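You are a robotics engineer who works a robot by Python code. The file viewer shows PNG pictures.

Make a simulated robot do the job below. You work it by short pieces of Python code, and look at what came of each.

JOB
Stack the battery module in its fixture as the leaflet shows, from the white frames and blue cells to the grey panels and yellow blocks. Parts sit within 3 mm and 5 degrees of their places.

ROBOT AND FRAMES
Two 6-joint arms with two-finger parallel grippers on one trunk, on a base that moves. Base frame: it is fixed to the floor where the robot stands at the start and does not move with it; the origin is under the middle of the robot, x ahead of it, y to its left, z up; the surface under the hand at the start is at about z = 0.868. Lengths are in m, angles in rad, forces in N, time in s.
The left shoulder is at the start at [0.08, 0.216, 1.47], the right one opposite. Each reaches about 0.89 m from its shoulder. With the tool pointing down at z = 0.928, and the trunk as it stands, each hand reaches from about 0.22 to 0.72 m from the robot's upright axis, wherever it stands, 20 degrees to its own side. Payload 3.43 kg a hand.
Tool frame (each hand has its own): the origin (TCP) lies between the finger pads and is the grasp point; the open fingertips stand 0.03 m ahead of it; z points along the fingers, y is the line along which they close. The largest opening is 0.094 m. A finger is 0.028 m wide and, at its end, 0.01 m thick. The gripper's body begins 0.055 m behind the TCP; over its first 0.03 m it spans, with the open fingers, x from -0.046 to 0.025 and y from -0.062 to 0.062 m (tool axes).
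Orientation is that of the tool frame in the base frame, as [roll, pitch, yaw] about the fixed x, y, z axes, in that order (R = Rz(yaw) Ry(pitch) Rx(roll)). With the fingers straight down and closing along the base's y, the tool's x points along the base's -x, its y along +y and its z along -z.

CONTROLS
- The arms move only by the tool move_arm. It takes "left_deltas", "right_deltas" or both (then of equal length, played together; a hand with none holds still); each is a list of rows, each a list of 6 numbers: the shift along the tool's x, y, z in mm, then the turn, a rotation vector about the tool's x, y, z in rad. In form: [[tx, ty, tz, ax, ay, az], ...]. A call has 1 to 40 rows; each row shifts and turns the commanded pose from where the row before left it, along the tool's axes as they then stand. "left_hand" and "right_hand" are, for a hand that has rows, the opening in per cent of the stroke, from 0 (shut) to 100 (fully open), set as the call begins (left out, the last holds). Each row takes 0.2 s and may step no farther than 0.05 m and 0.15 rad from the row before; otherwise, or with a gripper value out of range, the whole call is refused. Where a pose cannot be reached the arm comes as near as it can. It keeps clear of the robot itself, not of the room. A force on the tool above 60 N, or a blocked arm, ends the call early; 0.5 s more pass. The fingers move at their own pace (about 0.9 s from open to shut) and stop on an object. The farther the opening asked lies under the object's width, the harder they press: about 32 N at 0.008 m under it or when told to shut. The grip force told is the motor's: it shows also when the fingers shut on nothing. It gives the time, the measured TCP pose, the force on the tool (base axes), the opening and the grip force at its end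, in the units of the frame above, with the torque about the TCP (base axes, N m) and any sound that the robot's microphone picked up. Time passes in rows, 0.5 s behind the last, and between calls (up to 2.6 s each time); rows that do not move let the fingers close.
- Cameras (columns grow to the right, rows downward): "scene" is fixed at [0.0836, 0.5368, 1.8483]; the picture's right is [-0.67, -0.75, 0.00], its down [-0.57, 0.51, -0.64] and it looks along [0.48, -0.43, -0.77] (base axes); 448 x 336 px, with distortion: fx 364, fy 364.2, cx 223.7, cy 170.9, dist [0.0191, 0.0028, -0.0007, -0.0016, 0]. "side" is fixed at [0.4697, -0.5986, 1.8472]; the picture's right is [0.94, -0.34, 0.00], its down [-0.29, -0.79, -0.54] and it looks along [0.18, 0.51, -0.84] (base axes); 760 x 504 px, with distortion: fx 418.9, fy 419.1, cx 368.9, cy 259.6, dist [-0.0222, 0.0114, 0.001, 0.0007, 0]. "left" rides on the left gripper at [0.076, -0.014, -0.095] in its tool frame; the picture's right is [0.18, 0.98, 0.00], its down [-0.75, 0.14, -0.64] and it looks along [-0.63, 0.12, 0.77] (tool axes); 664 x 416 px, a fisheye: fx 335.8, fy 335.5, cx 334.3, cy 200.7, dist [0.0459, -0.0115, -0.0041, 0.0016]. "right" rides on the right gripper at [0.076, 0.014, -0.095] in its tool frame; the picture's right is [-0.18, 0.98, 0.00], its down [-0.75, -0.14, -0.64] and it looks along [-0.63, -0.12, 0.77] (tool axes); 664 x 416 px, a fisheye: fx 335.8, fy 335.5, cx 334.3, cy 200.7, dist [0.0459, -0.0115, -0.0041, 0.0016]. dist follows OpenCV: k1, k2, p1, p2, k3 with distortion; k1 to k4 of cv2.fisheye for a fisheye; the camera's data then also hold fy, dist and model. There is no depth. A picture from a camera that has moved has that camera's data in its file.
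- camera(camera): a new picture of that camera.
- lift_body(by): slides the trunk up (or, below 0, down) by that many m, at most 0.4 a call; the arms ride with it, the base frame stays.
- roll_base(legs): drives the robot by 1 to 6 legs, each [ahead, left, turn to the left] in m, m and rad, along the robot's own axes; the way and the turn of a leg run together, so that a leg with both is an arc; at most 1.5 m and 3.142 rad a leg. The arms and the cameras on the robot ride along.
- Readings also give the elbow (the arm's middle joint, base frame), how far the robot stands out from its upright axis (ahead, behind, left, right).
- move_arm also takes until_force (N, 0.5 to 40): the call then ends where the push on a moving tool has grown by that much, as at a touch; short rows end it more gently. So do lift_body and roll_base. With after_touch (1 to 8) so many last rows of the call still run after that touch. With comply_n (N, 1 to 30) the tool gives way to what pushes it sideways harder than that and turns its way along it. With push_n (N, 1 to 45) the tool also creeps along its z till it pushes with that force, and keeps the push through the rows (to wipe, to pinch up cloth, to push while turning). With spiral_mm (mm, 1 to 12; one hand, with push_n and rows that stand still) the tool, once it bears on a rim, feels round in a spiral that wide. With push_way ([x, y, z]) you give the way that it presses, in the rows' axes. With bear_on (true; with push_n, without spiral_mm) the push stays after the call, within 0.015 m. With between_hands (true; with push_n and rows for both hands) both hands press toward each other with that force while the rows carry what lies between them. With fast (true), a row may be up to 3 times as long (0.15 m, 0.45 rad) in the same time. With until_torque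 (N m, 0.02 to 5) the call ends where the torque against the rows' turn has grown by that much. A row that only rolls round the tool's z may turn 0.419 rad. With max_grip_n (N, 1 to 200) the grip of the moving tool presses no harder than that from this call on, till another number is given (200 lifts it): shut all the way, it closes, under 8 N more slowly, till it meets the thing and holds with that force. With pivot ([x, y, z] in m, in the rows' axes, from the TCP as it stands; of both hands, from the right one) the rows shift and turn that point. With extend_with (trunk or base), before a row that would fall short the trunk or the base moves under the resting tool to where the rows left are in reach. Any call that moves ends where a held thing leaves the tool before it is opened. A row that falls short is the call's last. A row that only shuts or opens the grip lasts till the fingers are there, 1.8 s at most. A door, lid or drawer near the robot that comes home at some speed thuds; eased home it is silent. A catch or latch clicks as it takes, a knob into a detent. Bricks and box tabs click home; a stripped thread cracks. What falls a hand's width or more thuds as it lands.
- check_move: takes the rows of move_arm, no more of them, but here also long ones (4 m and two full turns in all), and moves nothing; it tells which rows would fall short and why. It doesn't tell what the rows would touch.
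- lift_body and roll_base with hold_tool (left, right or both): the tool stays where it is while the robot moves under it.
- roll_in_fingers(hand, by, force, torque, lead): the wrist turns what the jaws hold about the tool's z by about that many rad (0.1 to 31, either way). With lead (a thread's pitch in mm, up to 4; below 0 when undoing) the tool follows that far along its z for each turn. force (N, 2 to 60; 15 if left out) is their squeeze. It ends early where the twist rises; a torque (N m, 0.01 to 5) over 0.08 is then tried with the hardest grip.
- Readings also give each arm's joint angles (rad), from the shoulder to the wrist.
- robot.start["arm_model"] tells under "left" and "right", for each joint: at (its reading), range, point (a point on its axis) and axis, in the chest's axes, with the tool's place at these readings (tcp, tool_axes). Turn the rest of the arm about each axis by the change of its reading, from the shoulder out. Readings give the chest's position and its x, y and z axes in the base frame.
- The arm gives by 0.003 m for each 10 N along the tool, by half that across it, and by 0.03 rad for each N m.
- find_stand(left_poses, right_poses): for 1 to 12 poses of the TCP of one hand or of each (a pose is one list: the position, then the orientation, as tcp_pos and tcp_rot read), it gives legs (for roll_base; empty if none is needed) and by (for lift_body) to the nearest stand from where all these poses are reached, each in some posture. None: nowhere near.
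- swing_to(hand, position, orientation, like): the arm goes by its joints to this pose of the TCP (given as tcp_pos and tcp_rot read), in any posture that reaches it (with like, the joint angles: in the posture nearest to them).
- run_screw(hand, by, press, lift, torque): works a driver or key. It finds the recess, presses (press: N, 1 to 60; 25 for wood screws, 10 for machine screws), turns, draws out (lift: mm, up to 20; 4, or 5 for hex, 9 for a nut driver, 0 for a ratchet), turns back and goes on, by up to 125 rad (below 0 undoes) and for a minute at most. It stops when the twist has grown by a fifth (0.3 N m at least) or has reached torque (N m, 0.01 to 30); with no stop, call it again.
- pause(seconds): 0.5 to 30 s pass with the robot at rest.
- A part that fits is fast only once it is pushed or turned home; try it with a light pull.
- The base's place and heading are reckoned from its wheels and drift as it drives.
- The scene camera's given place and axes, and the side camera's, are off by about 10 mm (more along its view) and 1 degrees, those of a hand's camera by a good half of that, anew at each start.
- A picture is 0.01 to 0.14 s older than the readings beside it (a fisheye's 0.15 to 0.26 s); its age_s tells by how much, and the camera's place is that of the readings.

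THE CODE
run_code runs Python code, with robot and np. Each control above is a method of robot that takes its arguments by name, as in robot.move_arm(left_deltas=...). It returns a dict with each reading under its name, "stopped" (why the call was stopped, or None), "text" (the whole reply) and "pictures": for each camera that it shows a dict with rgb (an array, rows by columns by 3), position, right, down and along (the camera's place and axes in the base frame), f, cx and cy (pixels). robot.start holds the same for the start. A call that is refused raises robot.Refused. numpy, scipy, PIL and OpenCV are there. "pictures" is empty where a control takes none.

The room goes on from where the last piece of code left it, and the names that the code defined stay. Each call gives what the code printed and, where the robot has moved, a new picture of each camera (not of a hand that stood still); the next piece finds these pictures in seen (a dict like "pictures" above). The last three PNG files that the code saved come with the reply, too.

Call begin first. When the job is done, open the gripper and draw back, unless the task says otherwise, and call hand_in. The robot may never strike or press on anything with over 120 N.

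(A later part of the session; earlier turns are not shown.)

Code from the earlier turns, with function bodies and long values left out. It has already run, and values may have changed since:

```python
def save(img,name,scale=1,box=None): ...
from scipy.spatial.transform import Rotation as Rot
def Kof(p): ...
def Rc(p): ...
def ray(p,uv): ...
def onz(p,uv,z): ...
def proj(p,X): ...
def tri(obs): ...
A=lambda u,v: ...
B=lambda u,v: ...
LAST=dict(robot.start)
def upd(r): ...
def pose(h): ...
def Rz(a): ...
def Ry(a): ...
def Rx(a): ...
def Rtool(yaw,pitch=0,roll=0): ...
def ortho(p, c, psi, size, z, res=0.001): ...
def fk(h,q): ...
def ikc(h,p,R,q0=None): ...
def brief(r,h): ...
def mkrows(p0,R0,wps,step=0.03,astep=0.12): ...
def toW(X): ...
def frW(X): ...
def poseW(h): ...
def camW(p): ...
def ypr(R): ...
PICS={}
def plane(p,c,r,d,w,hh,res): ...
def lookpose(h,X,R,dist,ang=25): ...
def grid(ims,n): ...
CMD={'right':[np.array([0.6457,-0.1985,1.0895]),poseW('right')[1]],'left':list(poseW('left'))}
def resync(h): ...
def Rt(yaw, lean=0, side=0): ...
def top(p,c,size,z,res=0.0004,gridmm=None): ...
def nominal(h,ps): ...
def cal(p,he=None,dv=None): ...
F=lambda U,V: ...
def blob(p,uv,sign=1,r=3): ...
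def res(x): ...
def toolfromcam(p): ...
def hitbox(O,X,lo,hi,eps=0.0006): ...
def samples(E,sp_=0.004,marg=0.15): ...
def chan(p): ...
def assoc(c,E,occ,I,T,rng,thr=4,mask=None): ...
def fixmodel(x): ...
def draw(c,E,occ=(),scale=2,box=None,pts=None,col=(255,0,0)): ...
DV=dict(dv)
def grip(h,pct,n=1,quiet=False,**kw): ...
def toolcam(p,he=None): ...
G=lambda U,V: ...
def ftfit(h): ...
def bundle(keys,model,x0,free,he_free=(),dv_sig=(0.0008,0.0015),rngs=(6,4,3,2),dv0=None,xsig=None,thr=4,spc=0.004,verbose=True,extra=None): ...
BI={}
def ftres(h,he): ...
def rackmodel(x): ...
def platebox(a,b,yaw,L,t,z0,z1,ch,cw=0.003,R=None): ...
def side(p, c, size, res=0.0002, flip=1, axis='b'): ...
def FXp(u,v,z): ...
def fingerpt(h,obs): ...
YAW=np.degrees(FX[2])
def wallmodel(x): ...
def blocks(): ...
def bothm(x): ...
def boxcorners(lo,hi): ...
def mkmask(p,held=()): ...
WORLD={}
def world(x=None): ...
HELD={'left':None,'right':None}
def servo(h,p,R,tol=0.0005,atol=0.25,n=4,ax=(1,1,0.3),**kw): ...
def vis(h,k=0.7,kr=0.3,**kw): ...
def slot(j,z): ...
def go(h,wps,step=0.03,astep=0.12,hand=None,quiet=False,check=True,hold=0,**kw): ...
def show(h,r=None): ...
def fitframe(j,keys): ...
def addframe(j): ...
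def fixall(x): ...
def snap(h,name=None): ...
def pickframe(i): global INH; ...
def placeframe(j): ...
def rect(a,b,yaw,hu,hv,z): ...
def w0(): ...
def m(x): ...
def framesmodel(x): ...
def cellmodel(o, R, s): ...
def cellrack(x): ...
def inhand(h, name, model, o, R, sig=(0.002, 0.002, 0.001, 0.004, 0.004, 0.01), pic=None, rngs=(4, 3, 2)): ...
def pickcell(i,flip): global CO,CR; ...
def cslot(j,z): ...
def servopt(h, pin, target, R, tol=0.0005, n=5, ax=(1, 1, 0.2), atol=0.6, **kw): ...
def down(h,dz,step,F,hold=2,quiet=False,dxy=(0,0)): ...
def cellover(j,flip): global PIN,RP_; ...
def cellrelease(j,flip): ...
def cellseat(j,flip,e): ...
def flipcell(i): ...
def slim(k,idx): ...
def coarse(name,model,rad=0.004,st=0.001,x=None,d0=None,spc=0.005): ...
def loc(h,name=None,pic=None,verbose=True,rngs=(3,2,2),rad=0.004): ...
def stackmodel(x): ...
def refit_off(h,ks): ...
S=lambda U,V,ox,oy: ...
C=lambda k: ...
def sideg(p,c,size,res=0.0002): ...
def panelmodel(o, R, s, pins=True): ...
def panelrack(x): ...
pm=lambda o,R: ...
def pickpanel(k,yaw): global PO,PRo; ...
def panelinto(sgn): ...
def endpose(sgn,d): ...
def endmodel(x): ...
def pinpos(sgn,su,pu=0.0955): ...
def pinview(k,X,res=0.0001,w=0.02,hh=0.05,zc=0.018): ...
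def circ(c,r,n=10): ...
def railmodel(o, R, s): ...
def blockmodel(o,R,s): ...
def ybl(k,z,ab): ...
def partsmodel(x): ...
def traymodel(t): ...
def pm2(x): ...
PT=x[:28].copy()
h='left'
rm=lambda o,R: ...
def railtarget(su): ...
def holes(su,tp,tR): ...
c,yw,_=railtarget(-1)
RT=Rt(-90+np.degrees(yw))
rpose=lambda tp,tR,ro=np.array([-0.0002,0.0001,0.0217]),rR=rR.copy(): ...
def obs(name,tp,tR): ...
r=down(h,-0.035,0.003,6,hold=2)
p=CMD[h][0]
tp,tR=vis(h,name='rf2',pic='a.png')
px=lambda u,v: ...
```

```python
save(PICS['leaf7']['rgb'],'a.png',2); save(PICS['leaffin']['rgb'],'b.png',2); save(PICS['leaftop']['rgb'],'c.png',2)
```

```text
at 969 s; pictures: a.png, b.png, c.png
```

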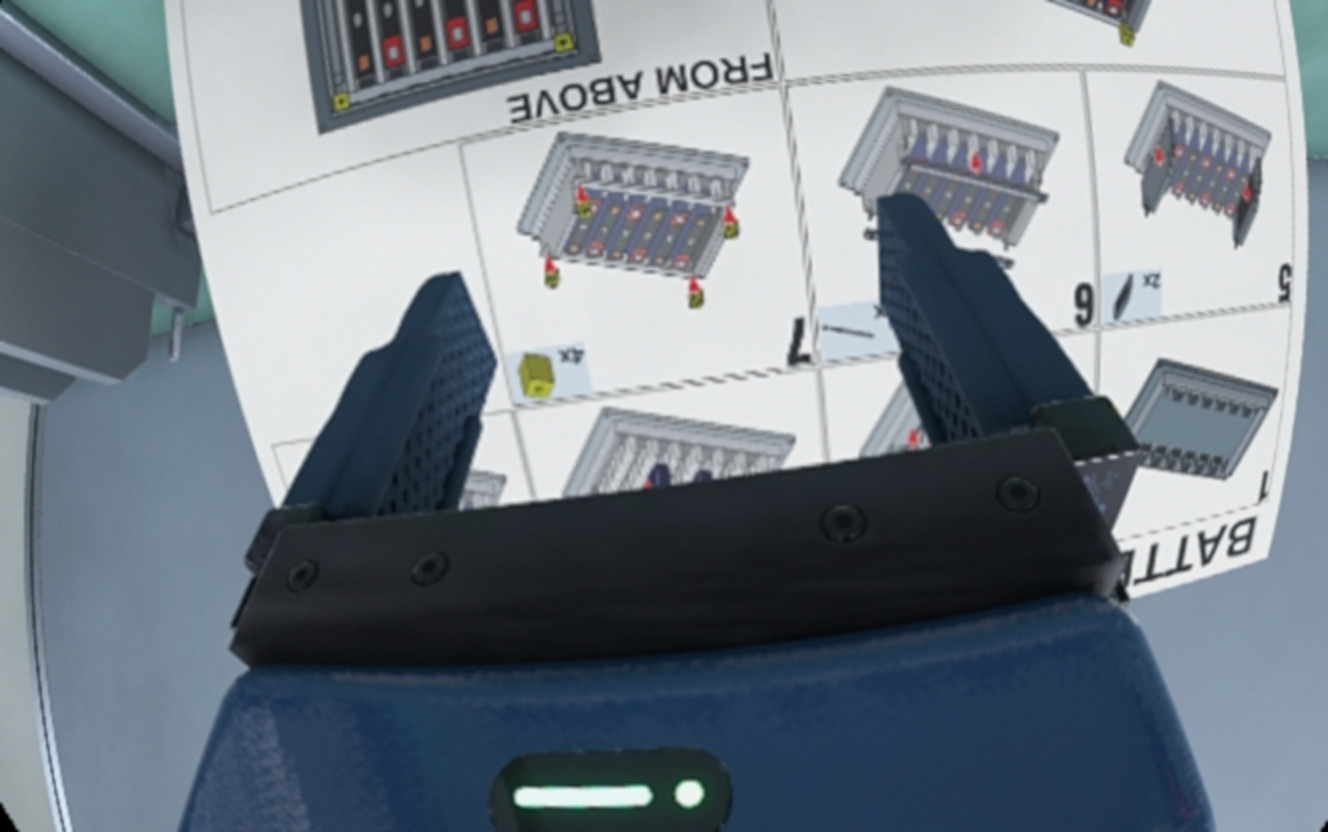

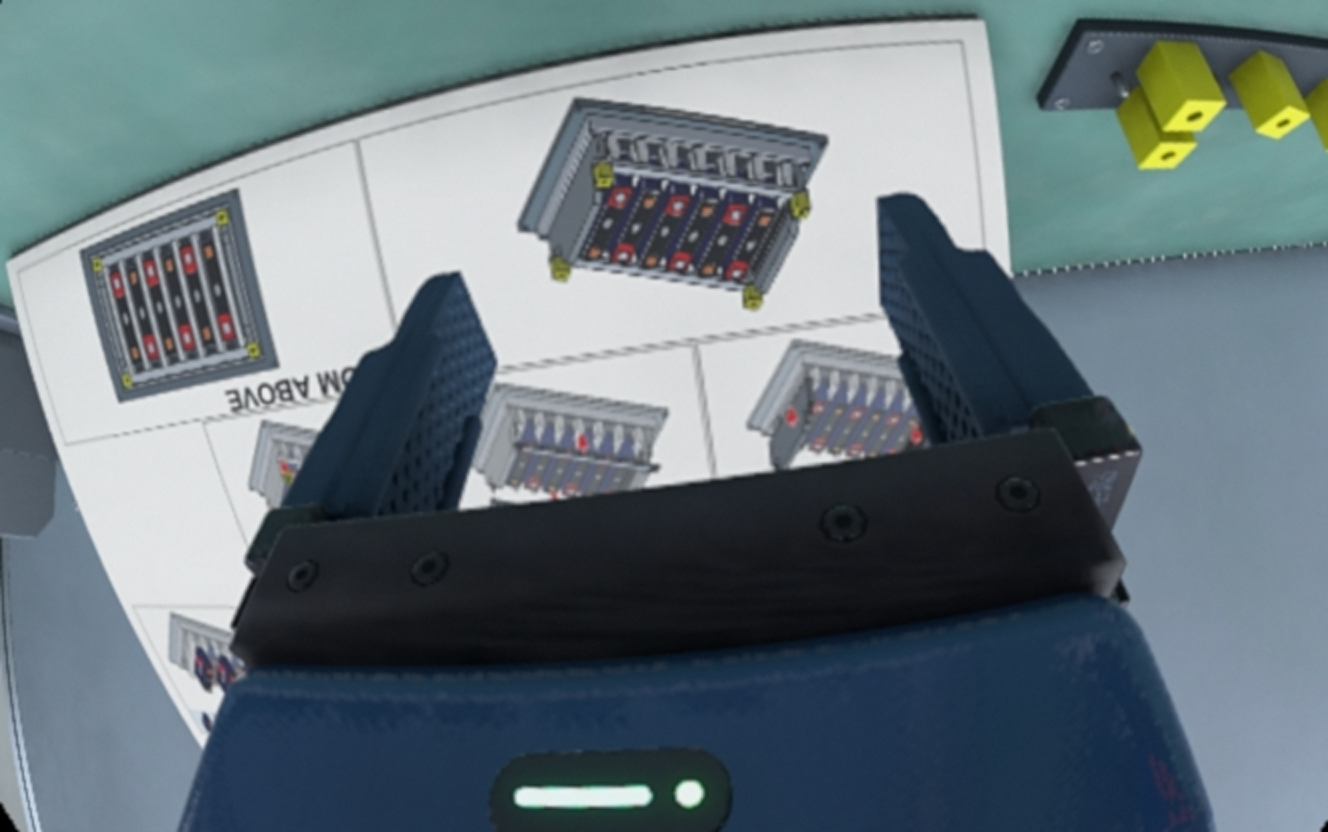

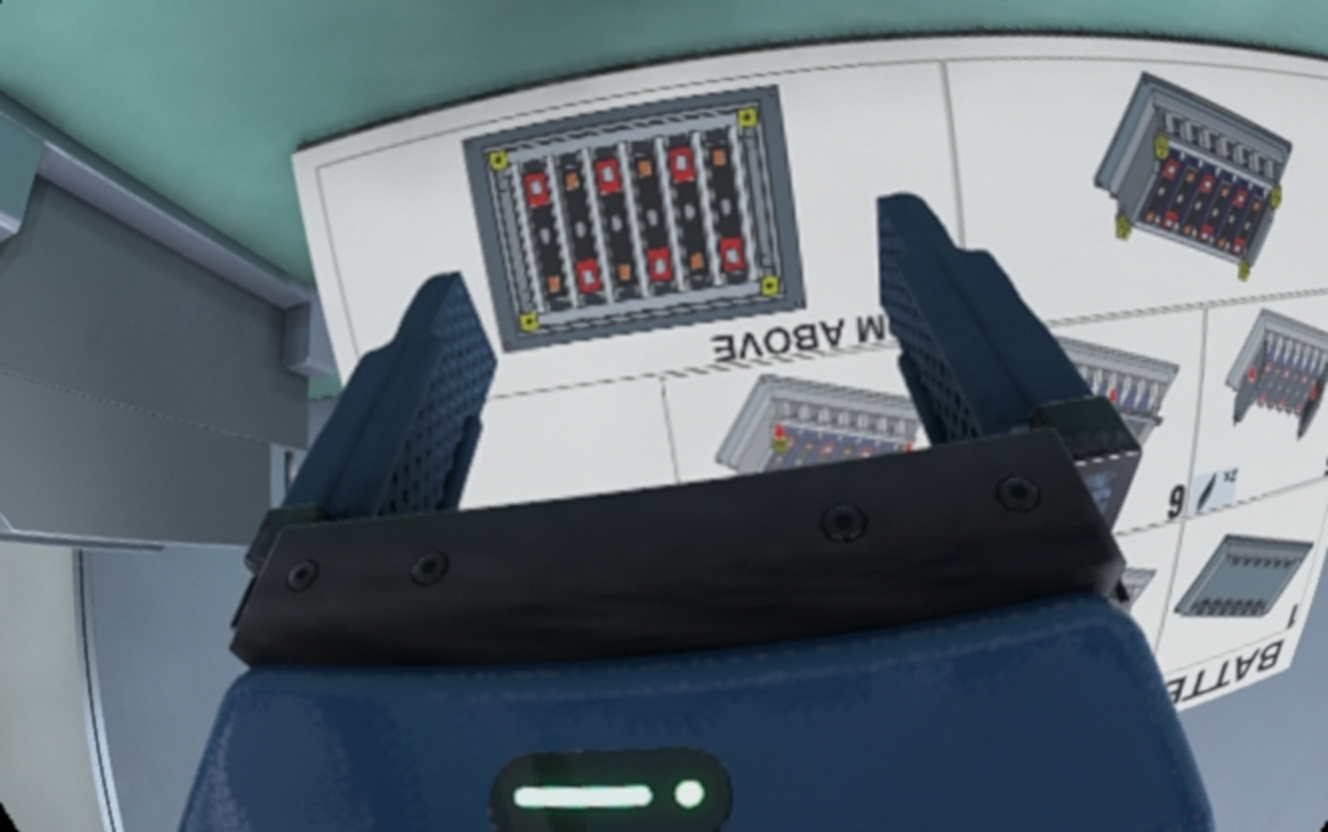

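```python
print(tri([(C('rl3'),px(157,296)),(C('rl8'),px(810,587))]))
save(PICS['leaf1']['rgb'],'a.png',2); save(PICS['leaf5']['rgb'],'b.png',2); save(PICS['rg3']['rgb'],'c.png',2)
for k in ['leaf1','leaf5','leaf7','leaffin']: print(k,PICS[k]['position'],'tool' in PICS[k])
```

```text
(array([0.8734, 0.0889, 0.8579]), [array([-0. ,  0.1]), array([-0.1, -0. ])])
leaf1 [ 0.7583 -0.0261  1.1319] True
leaf5 [ 0.7312 -0.0217  1.0546] True
leaf7 [ 0.747  -0.1428  1.067 ] True
leaffin [ 0.7084 -0.0028  1.004 ] True
at 969 s; pictures: a.png, b.png, c.png
```

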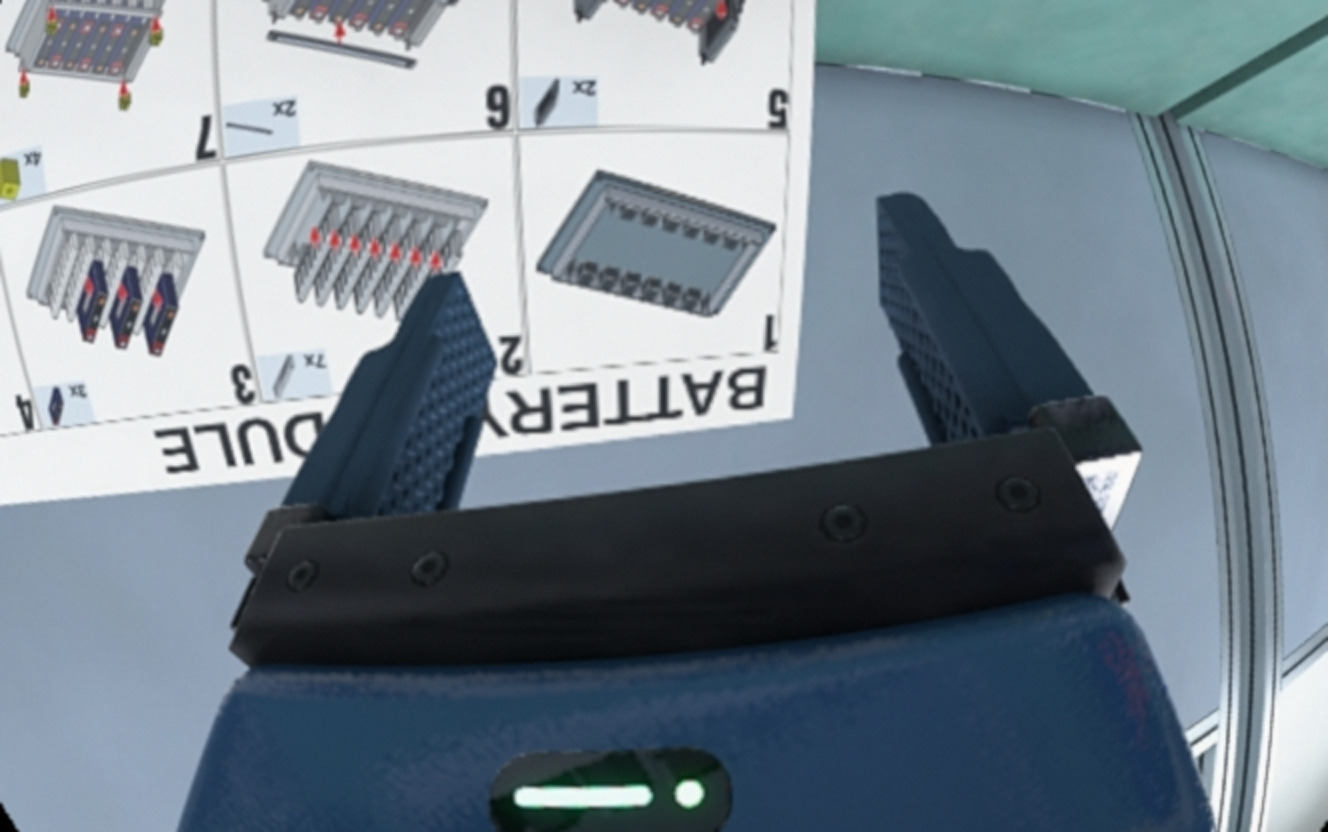

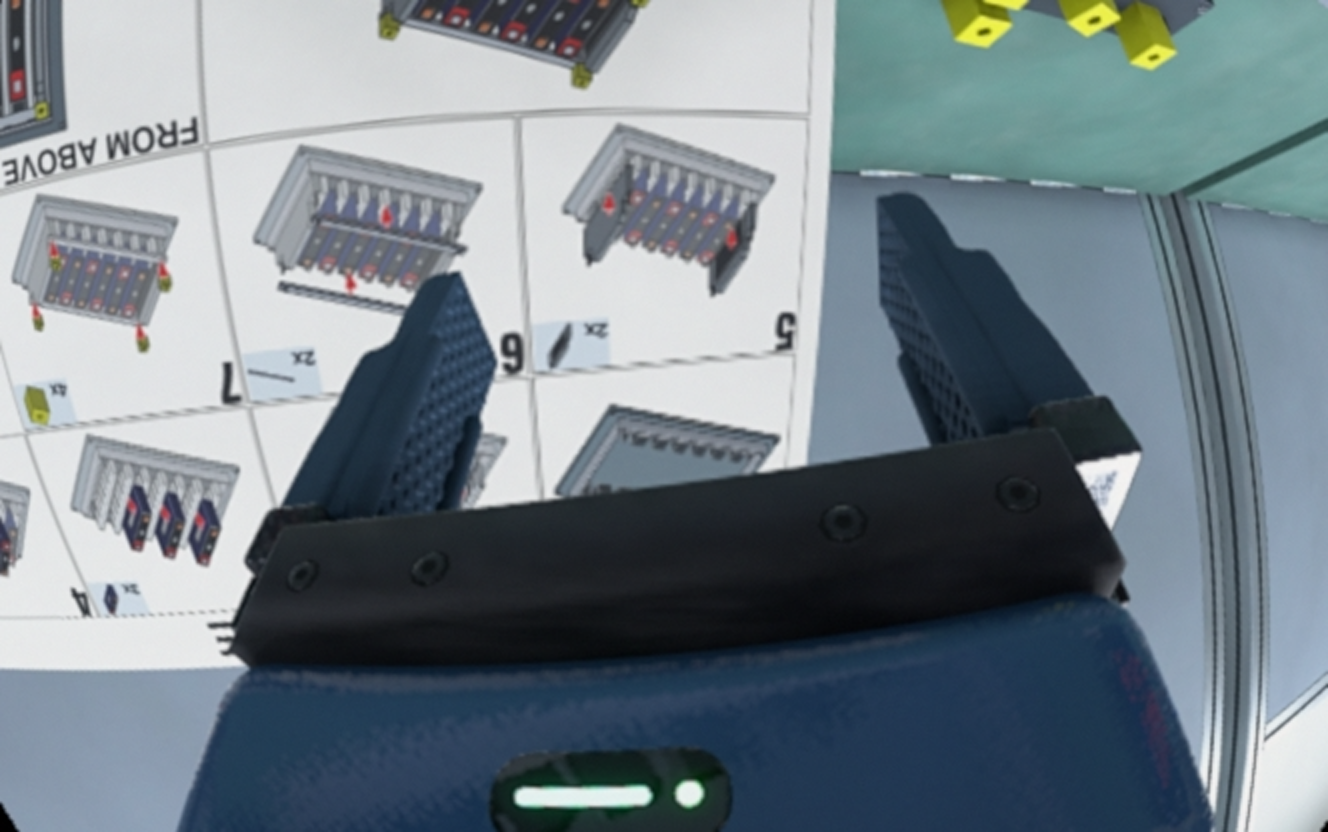

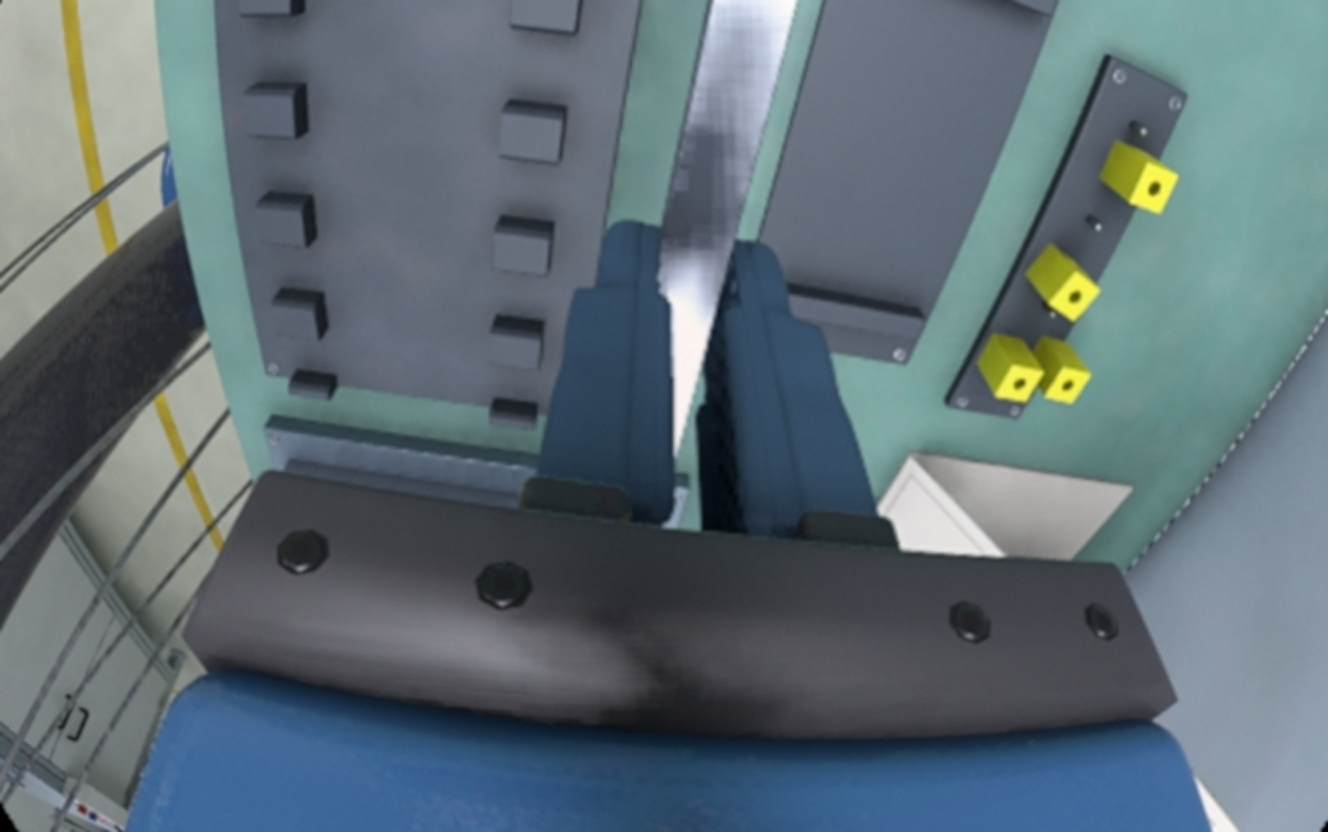

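```python
resync('right'); go('right',[((0.62,-0.45,1.035),Rt(0)),((0.78,-0.53,1.06),Rt(0)),((0.845,-0.579,1.14),Rt(0))],step=0.03,hold=1)
vis(h,verbose=False)
go(h,[((0.66,0.10,1.035),Rt(-60)),((0.74,0.18,1.04),Rt(-1))],step=0.03,hold=2)
RB=Rt(YAW) if abs(YAW)>0.1 else Rt(np.degrees(YAW)); print(YAW)
for nm,path in dict(NL=[(0.58,0.08,1.03),(0.5217,0.06,1.03),(0.5217,0.018,1.03),(0.5217,0.018,0.99)],
                    NR=[(0.75,0.1,1.038),(0.74,-0.12,1.038),(0.52,-0.12,1.038),(0.518,-0.2646,1.038),(0.518,-0.2646,0.99)],
                    FL=[(0.7137,0.016,1.04),(0.7137,0.016,0.99)],FR=[(0.75,0.1,1.05),(0.73,-0.267,1.05),(0.71,-0.267,1.03),(0.71,-0.267,0.99)]).items():
    print(nm,robot.check_move(left_deltas=mkrows(*CMD[h],[(p,RB) for p in path],0.04,0.12))['text'])
```

```text
t=972.5 r W=[ 0.8471 -0.5782  1.1401] ypr=[-0.1 -0.2 -0.1] F=[-0.2  0.2 -0.2] T=[-0.02 -0.03  0.01] gap=0.0936 gf=0.0 q6,7=[-1.909, -0.429]
t=976.0 l W=[0.7394 0.179  1.0432] ypr=[-0.9  0.1 -0. ] F=[ 0.5 -0.5  0.3] T=[-0.02 -0.04  0.01] gap=0.0941 gf=0.0 q6,7=[-1.953, -0.195]
-0.9250409842305077
NL every row is in reach
NR left hand would fall short: row 18, 19 (row 18: the arm would meet the robot's body; short by 0.014 m and 0.0 rad; no clear posture reaches the last pose from here; it does with the base -0.1 m ahead and 0.0 to the left; it does with the tool turned by [-0.262, -0.052, 0.0] rad about the base axes; with extend_with the robot looks for a place from which the rows are in reach)
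FL every row is in reach
FR every row is in reach
at 976 s; pictures: scene, right, left, side
```

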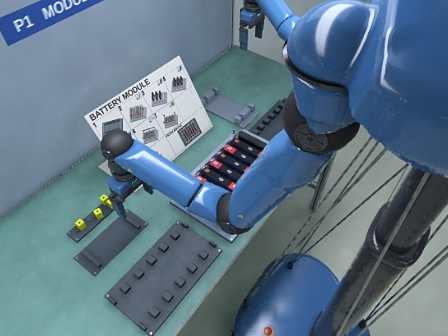

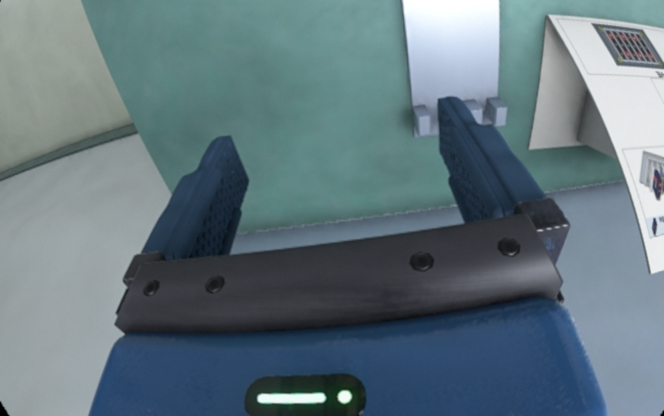

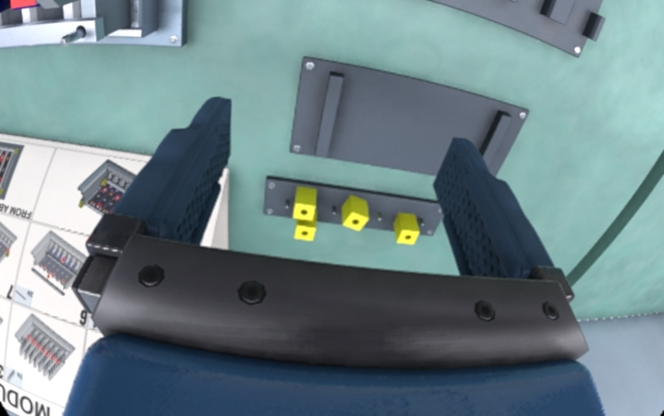

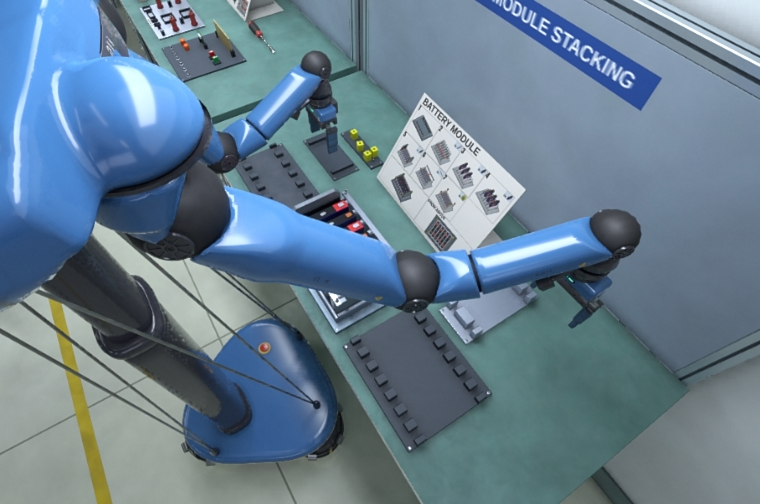

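```python
def trunk(by):
    z0=poseW('left')[0].copy()
    r=upd(robot.lift_body(by=by)); show('left',r); upd(robot.pause(seconds=0.5))
    for k in('left','right'): resync(k)
    print('  moved',((poseW('left')[0]-z0)*1000).round(1),'chest',[ (k,LAST[k]) for k in LAST if 'chest' in k and 'axis' not in k][:1])
    return r
go(h,[((0.80,0.24,1.06),RB),((0.84,0.27,1.11),RB)],step=0.03,hold=1,hand=36)
trunk(-0.13)
vis(h,rad=0.005)
def yb(i): return PT[16+3*i:19+3*i]
a,b,w=yb(3); RG=Rt(np.degrees(w))
go(h,[((a,b,0.96),RG),((a,b,0.945),RG)],step=0.02,hold=3)
tp,tR=servo(h,(a,b,0.94),RG,tol=0.0006,atol=0.35,pic='a.png',rad=0.005)
print(robot.check_move(left_deltas=[[0,0,30,0,0,0]])['text'])
```

```text
t=977.9 l W=[0.8378 0.2683 1.1124] ypr=[-0.9  0.1  0.1] F=[ 0.7  0.  -0.6] T=[-0.01  0.01  0.01] gap=0.0342 gf=0.1 q6,7=[-1.944, -0.323]
t=980.0 l W=[0.8384 0.2703 0.9821] ypr=[-0.9  0.1  0.1] F=[ 0.1 -0.7 -0.2] T=[ 0.    0.02 -0.02] gap=0.0342 gf=0.1 q6,7=[-1.936, -0.321]
  moved [   0.2    0.7 -130.3] chest [('chest position', [0.2477, -0.0622, 1.3781])]
  loc L300 n=434 rms=0.23 sc=[6.18 5.85] pos=[0.8385 0.2703 0.9824] ypr=[-0.8   0.12  0.17] dcam=[ 0.2 -1.1 -1.2] [0.   0.03 0.03] -cmd=[0.5 1.4 0.3] sd=[0.12 0.11 0.1 ]
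t=982.3 l W=[0.9068 0.2846 0.9443] ypr=[ 0.3 -0.3 -0. ] F=[ 0.2 -0.8  1. ] T=[-0.02  0.02 -0.02] gap=0.0342 gf=0.1 q6,7=[-1.592, -0.293]
  servo 0 e=[ 1.6 -1.3  5.7] er=[ 0.03  0.3  -0.12] n=304 rms=0.33 sd=[0.08 0.08 0.13]
  servo 1 e=[ 1.1 -0.2  0.1] er=[ 0.06  0.3  -0.09] n=311 rms=0.33 sd=[0.08 0.07 0.12]
  servo 2 e=[ 0.   0.2 -0.1] er=[-0.03 -0.23 -0.13] n=318 rms=0.34 sd=[0.08 0.07 0.12]
every row is in reach
at 984 s; pictures: scene, right, left, side, a.png
```

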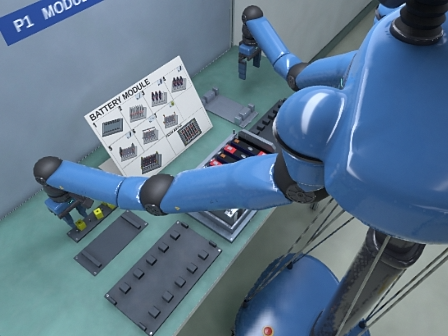

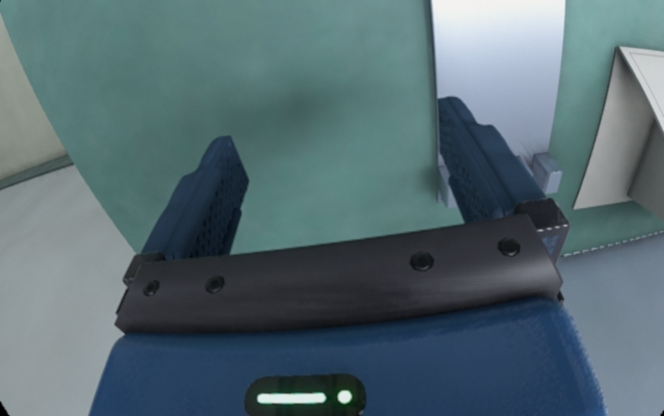

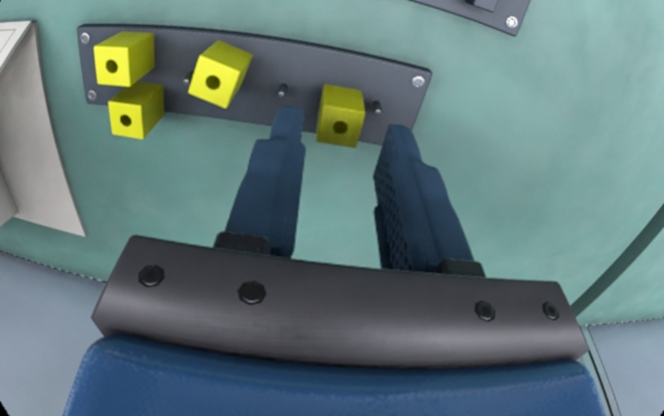

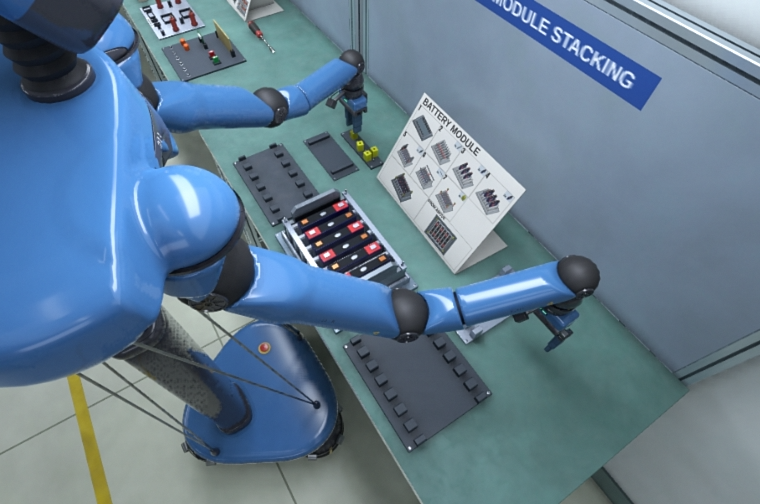

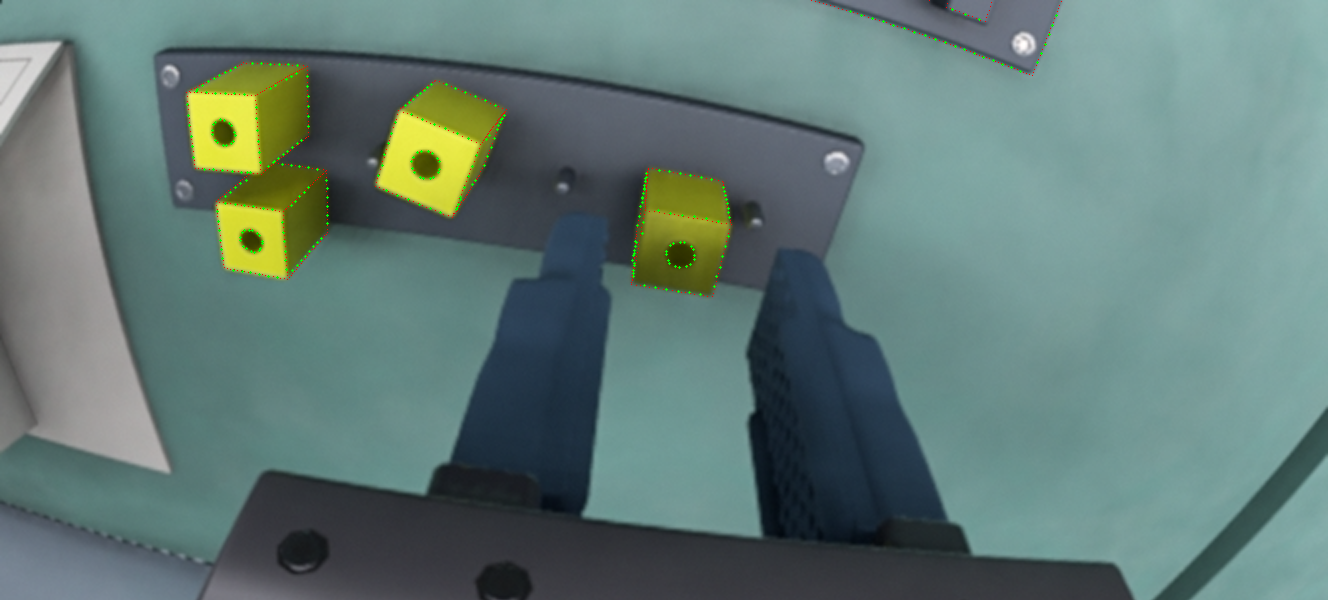

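```python
k0=BI['last']
def bplate(t):
    a,b,yw,z,wa,wb=t; E=[]
    for k in(-1,1): E+=[[(k*wa/2,-wb/2,z),(k*wa/2,wb/2,z)],[(-wa/2,k*wb/2,z),(wa/2,k*wb/2,z)]]
    E+=[[(-wa/2,-wb/2,z-0.006),(-wa/2,wb/2,z-0.006)]]
    return np.array(E)@Rz(yw).T+[a,b,0],[]
for uv in [(157,55),(862,146),(176,207)]: print(onz(C(k0),((uv[0]+.5)/2-.5,(uv[1]+.5)/2-.5),0.8675))
def m_(t):
    E,occ=world(); return np.concatenate([E,bplate(t)[0]]),occ
ks=[k0,'rl3','rl8','rg2','rg3','L300']
BP,_,dv,A_=bundle(ks,m_,[0.900,0.231,-0.015,0.8675,0.044,0.198],range(6),rngs=(5,3,2,2),dv0={k:DV[k] for k in ks})
WORLD['bplate']=bplate(BP)
ZG=PT[15]-0.013+0.030
r=down(h,0.94-ZG-0.001,0.004,6)
assert not r['stopped']
tp,tR=servo(h,(a,b,ZG),RG,tol=0.0006,atol=0.35,ax=(1,1,0.5),pic='a.png',n=3)
```

```text
[0.8755 0.1345 0.8675]
[0.8784 0.3304 0.8675]
[0.924  0.1332 0.8675]
n [385, 442, 505, 325, 520, 428] rms 0.3
x [ 0.9017  0.2315 -0.0147  0.8661  0.0498  0.2007]
sd(mm) [0.15 0.12 0.65 0.24 0.1  0.25]
t=986.4 l W=[0.9036 0.2867 0.9119] ypr=[ 0.2  0.2 -0. ] F=[ 0.2 -1.   0.3] T=[ 0.04 -0.02 -0.01] gap=0.0342 gf=0.0 q6,7=[-1.478, -0.3]
  servo 0 e=[-1.6  1.5 -0. ] er=[-0.04 -0.24 -0.13] n=505 rms=0.33 sd=[0.05 0.05 0.08]
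  servo 1 e=[-0.1  0.1 -0.9] er=[ 0.01 -0.17 -0.12] n=500 rms=0.33 sd=[0.05 0.05 0.09]
at 987 s; pictures: scene, left, side, a.png
```

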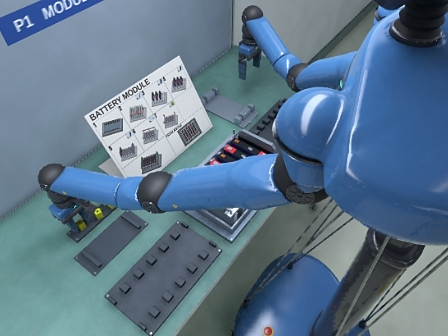

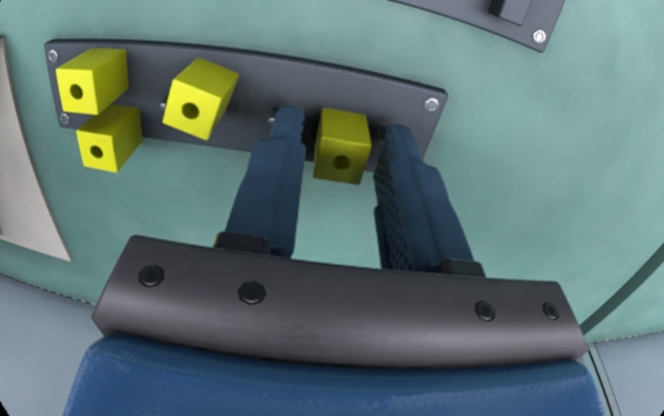

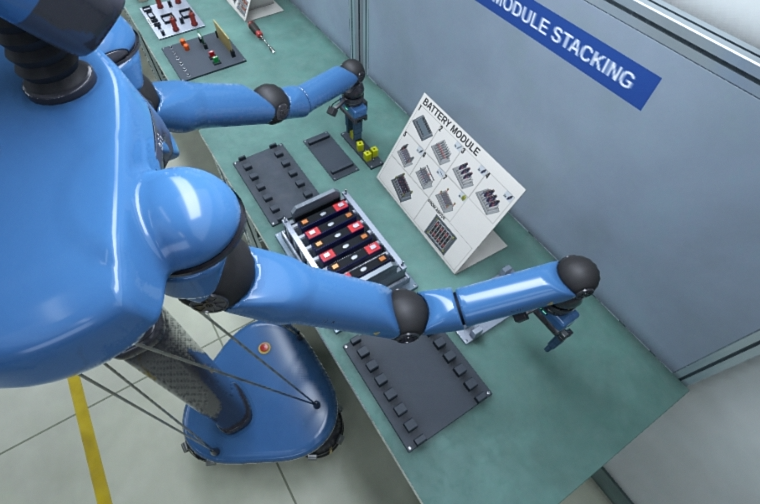

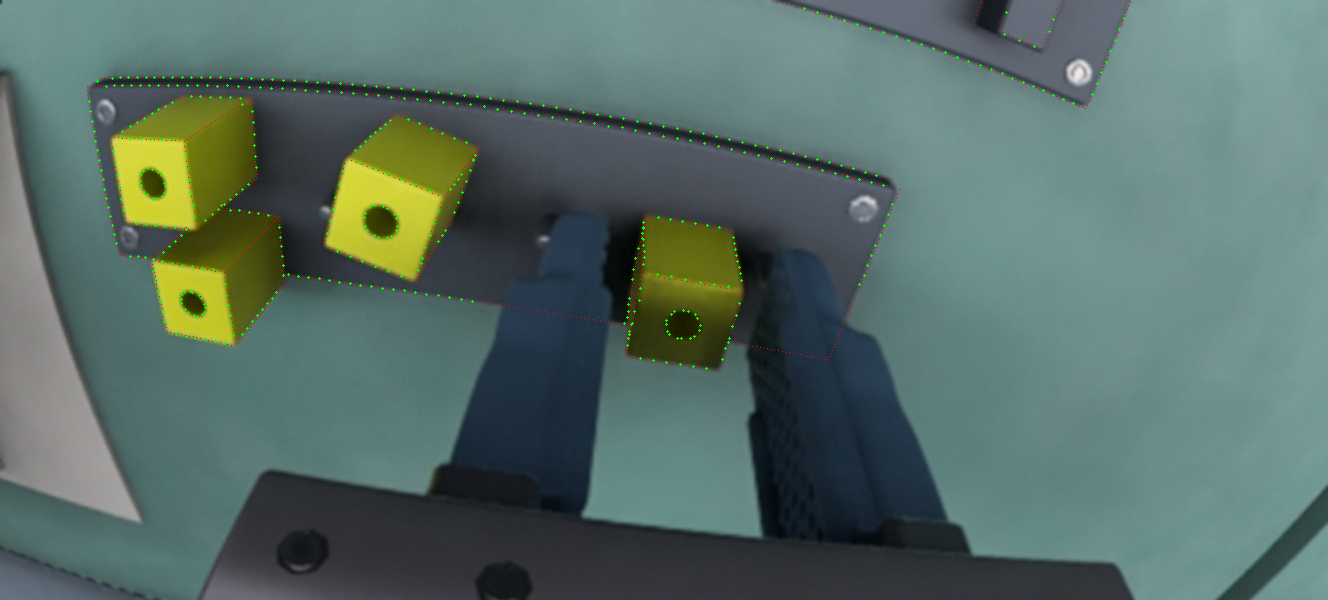

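```python
BS=PT[12:15].copy(); BS[1]=0.0275
bm=lambda o,R: blockmodel(o,R,BS)
BR0=Rt(0).T
def takeblock(i):
    a,b,w=yb(i)
    grip(h,26,1,quiet=True); grip(h,0,4)
    tp,tR=loc(h,'yg%d'%i)
    bo=tR.T@(np.array([a,b,PT[15]])-tp); print('  at grasp',(bo*1000).round(1),np.degrees(Rot.from_matrix(tR.T@Rz(w)@BR0.T).as_rotvec()).round(2))
    del WORLD['y%d'%i]
    HELD[h]=[((bo[0]-0.010,-0.010,bo[2]),(bo[0]+0.010,0.010,bo[2]+0.028))]
    r=down(h,-0.025,0.004,10,hold=0,quiet=True)
    p=CMD[h][0]; go(h,[((p[0],p[1],0.965),None),((0.84,max(p[1],0.22),0.985),RB)],step=0.02,hold=3)
    tp,tR=vis(h,name='yl%d'%i,rad=0.005)
    bo1,bR1=inhand(h,'yl%d'%i,bm,bo,BR0,sig=(.001,.001,.001,.005,.01,.005),pic='a.png')
    print('  in hand',(bo1*1000).round(1),'bottom',((bo1+bR1@[0,0,-BS[1]])*1000).round(1))
    return bo,bo1,bR1
bo,bo1,bR1=takeblock(3)
```

```text
t=989.3 l W=[0.9046 0.2862 0.9116] ypr=[ 0.2  0.2 -0. ] F=[-0.6  0.1 -0.5] T=[ 0.01 -0.02  0.03] gap=0.0192 gf=31.6 q6,7=[-1.464, -0.298]
  loc yg3 n=446 rms=0.31 sc=[5.63 5.18] pos=[0.9062 0.2871 0.9111] ypr=[0.19 0.18 0.  ] dcam=[ 0.   0.2 -0.7] [-0.01 -0.    0.03] -cmd=[ 0.4 -0.  -0. ] sd=[0.05 0.07 0.09]
  at grasp [ 0.4 -0.  16.3] [ 0.    0.18 -0.11]
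t=993.0 l W=[0.8389 0.2866 0.9855] ypr=[-0.8  0.1 -0.1] F=[ 0.3  0.6 -0.9] T=[ 0.01 -0.03 -0.02] gap=0.0192 gf=32.1 q6,7=[-1.939, -0.347]
  loc yl3 n=540 rms=0.18 sc=[6.17 5.85] pos=[0.8387 0.2861 0.9859] ypr=[-0.8   0.09 -0.16] dcam=[-1.   0.3  0.6] [-0.    0.01  0.01] -cmd=[-1.3 -0.9  0.9] sd=[0.12 0.11 0.1 ]
  inhand n 42 rms 0.31 d mm [-0.97  0.32  0.07] deg [ 0.01  0.19 -0.02]
  in hand [-0.5  0.3 16.4] bottom [-0.5  0.3 43.9]
at 993 s; pictures: scene, left, side, a.png
```

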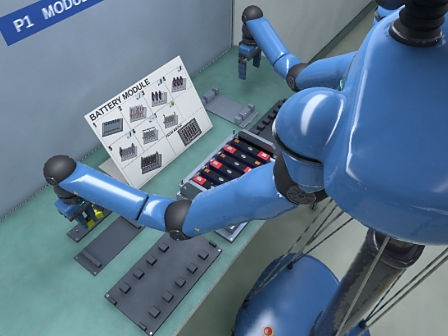

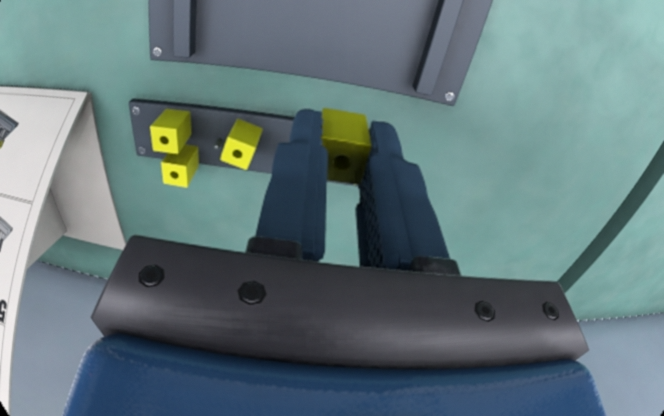

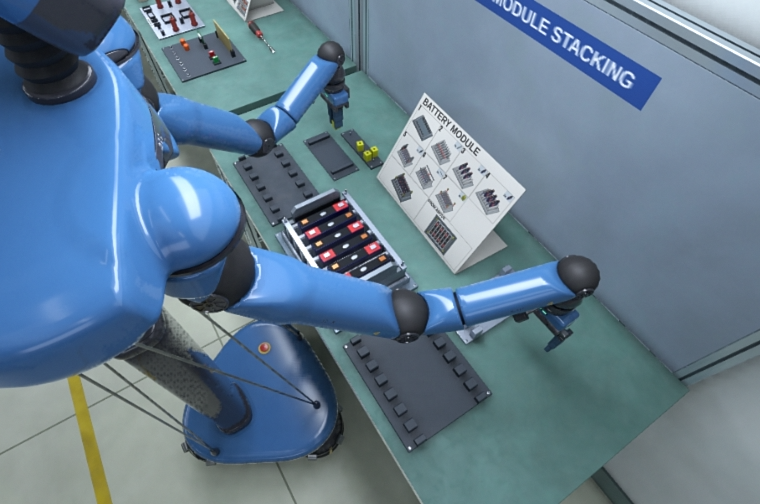

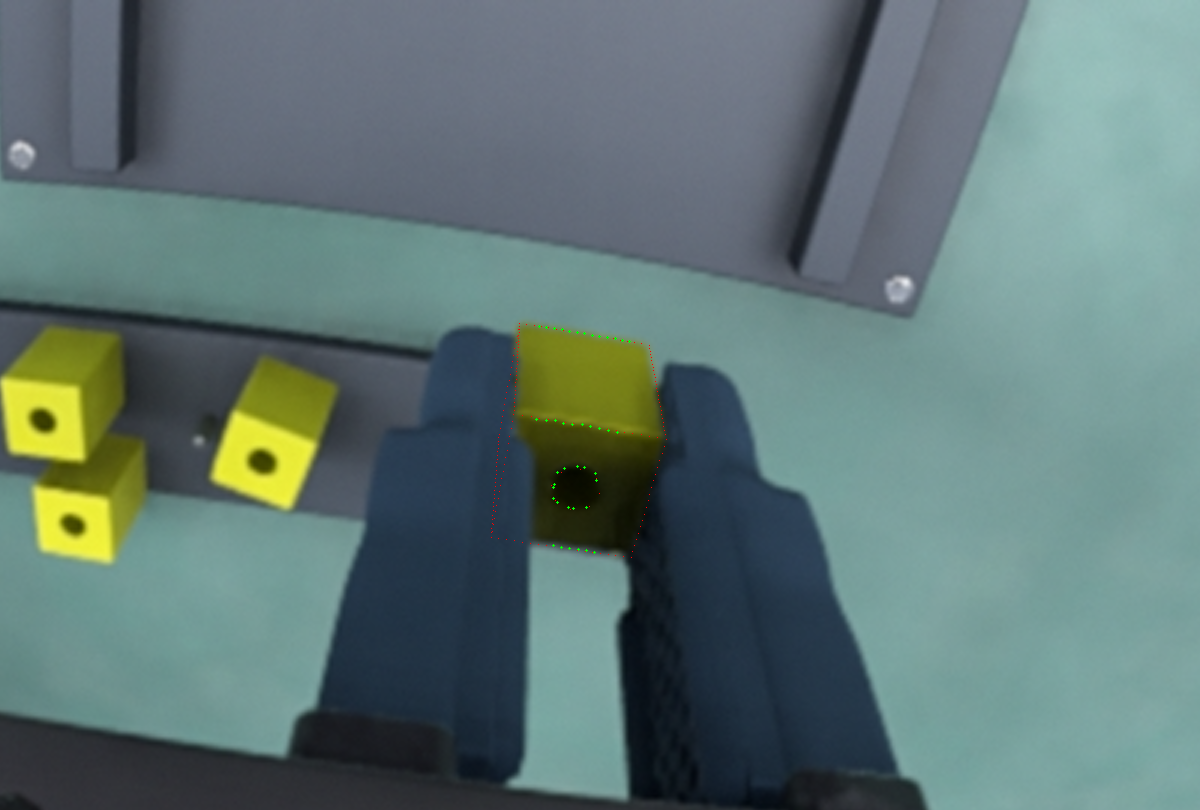

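```python
print(inhand(h,'yg3',bm,bo,BR0,sig=(.001,.001,.001,.005,.01,.005))[0]*1000)
trunk(0.13)
PIN={(s,u):pinpos(s,u,0.096) for s in(1,-1) for u in(1,-1)}
q=PIN[(1,1)]
go(h,[((0.79,0.15,1.06),RB),((q[0]+0.012,q[1],1.04),RB)],step=0.025,hold=3)
tp,tR=vis(h,name='yp0',rad=0.005,pic='a.png')
save(np.concatenate([pinview(k,q) for k in('yp0','rf1','rf2')]+[pinview(k,PIN[(1,-1)]) for k in('rf2',)]+[pinview('rf3',PIN[(-1,-1)])],1),'b.png')
```

```text
inhand n 30 rms 0.39 d mm [-0.94 -0.01 -0.08] deg [-0.    0.57 -0.02]
[-0.5236 -0.0431 16.2492]
t=995.2 l W=[0.8389 0.286  1.1142] ypr=[-0.8  0.1 -0.1] F=[-1.2  0.8  0. ] T=[-0.01  0.02 -0.01] gap=0.0192 gf=32.2 q6,7=[-1.939, -0.347]
  moved [ -0.7  -0.3 130. ] chest [('chest position', [0.2473, -0.0613, 1.5039])]
t=999.1 l W=[0.7251 0.0141 1.0393] ypr=[-0.9 -0.1 -0.1] F=[ 0.8  0.2 -0.3] T=[ 0.02 -0.01  0.  ] gap=0.0192 gf=31.5 q6,7=[-1.962, 0.194]
  loc yp0 n=935 rms=0.36 sc=[5.35 5.  ] pos=[0.7266 0.0144 1.0404] ypr=[-0.72 -0.34 -0.25] dcam=[-0.   0.6  0.5] [0.01 0.11 0.14] -cmd=[ 0.9 -1.5  0.4] sd=[0.09 0.09 0.17]
at 999 s; pictures: scene, right, left, side, a.png, b.png
```

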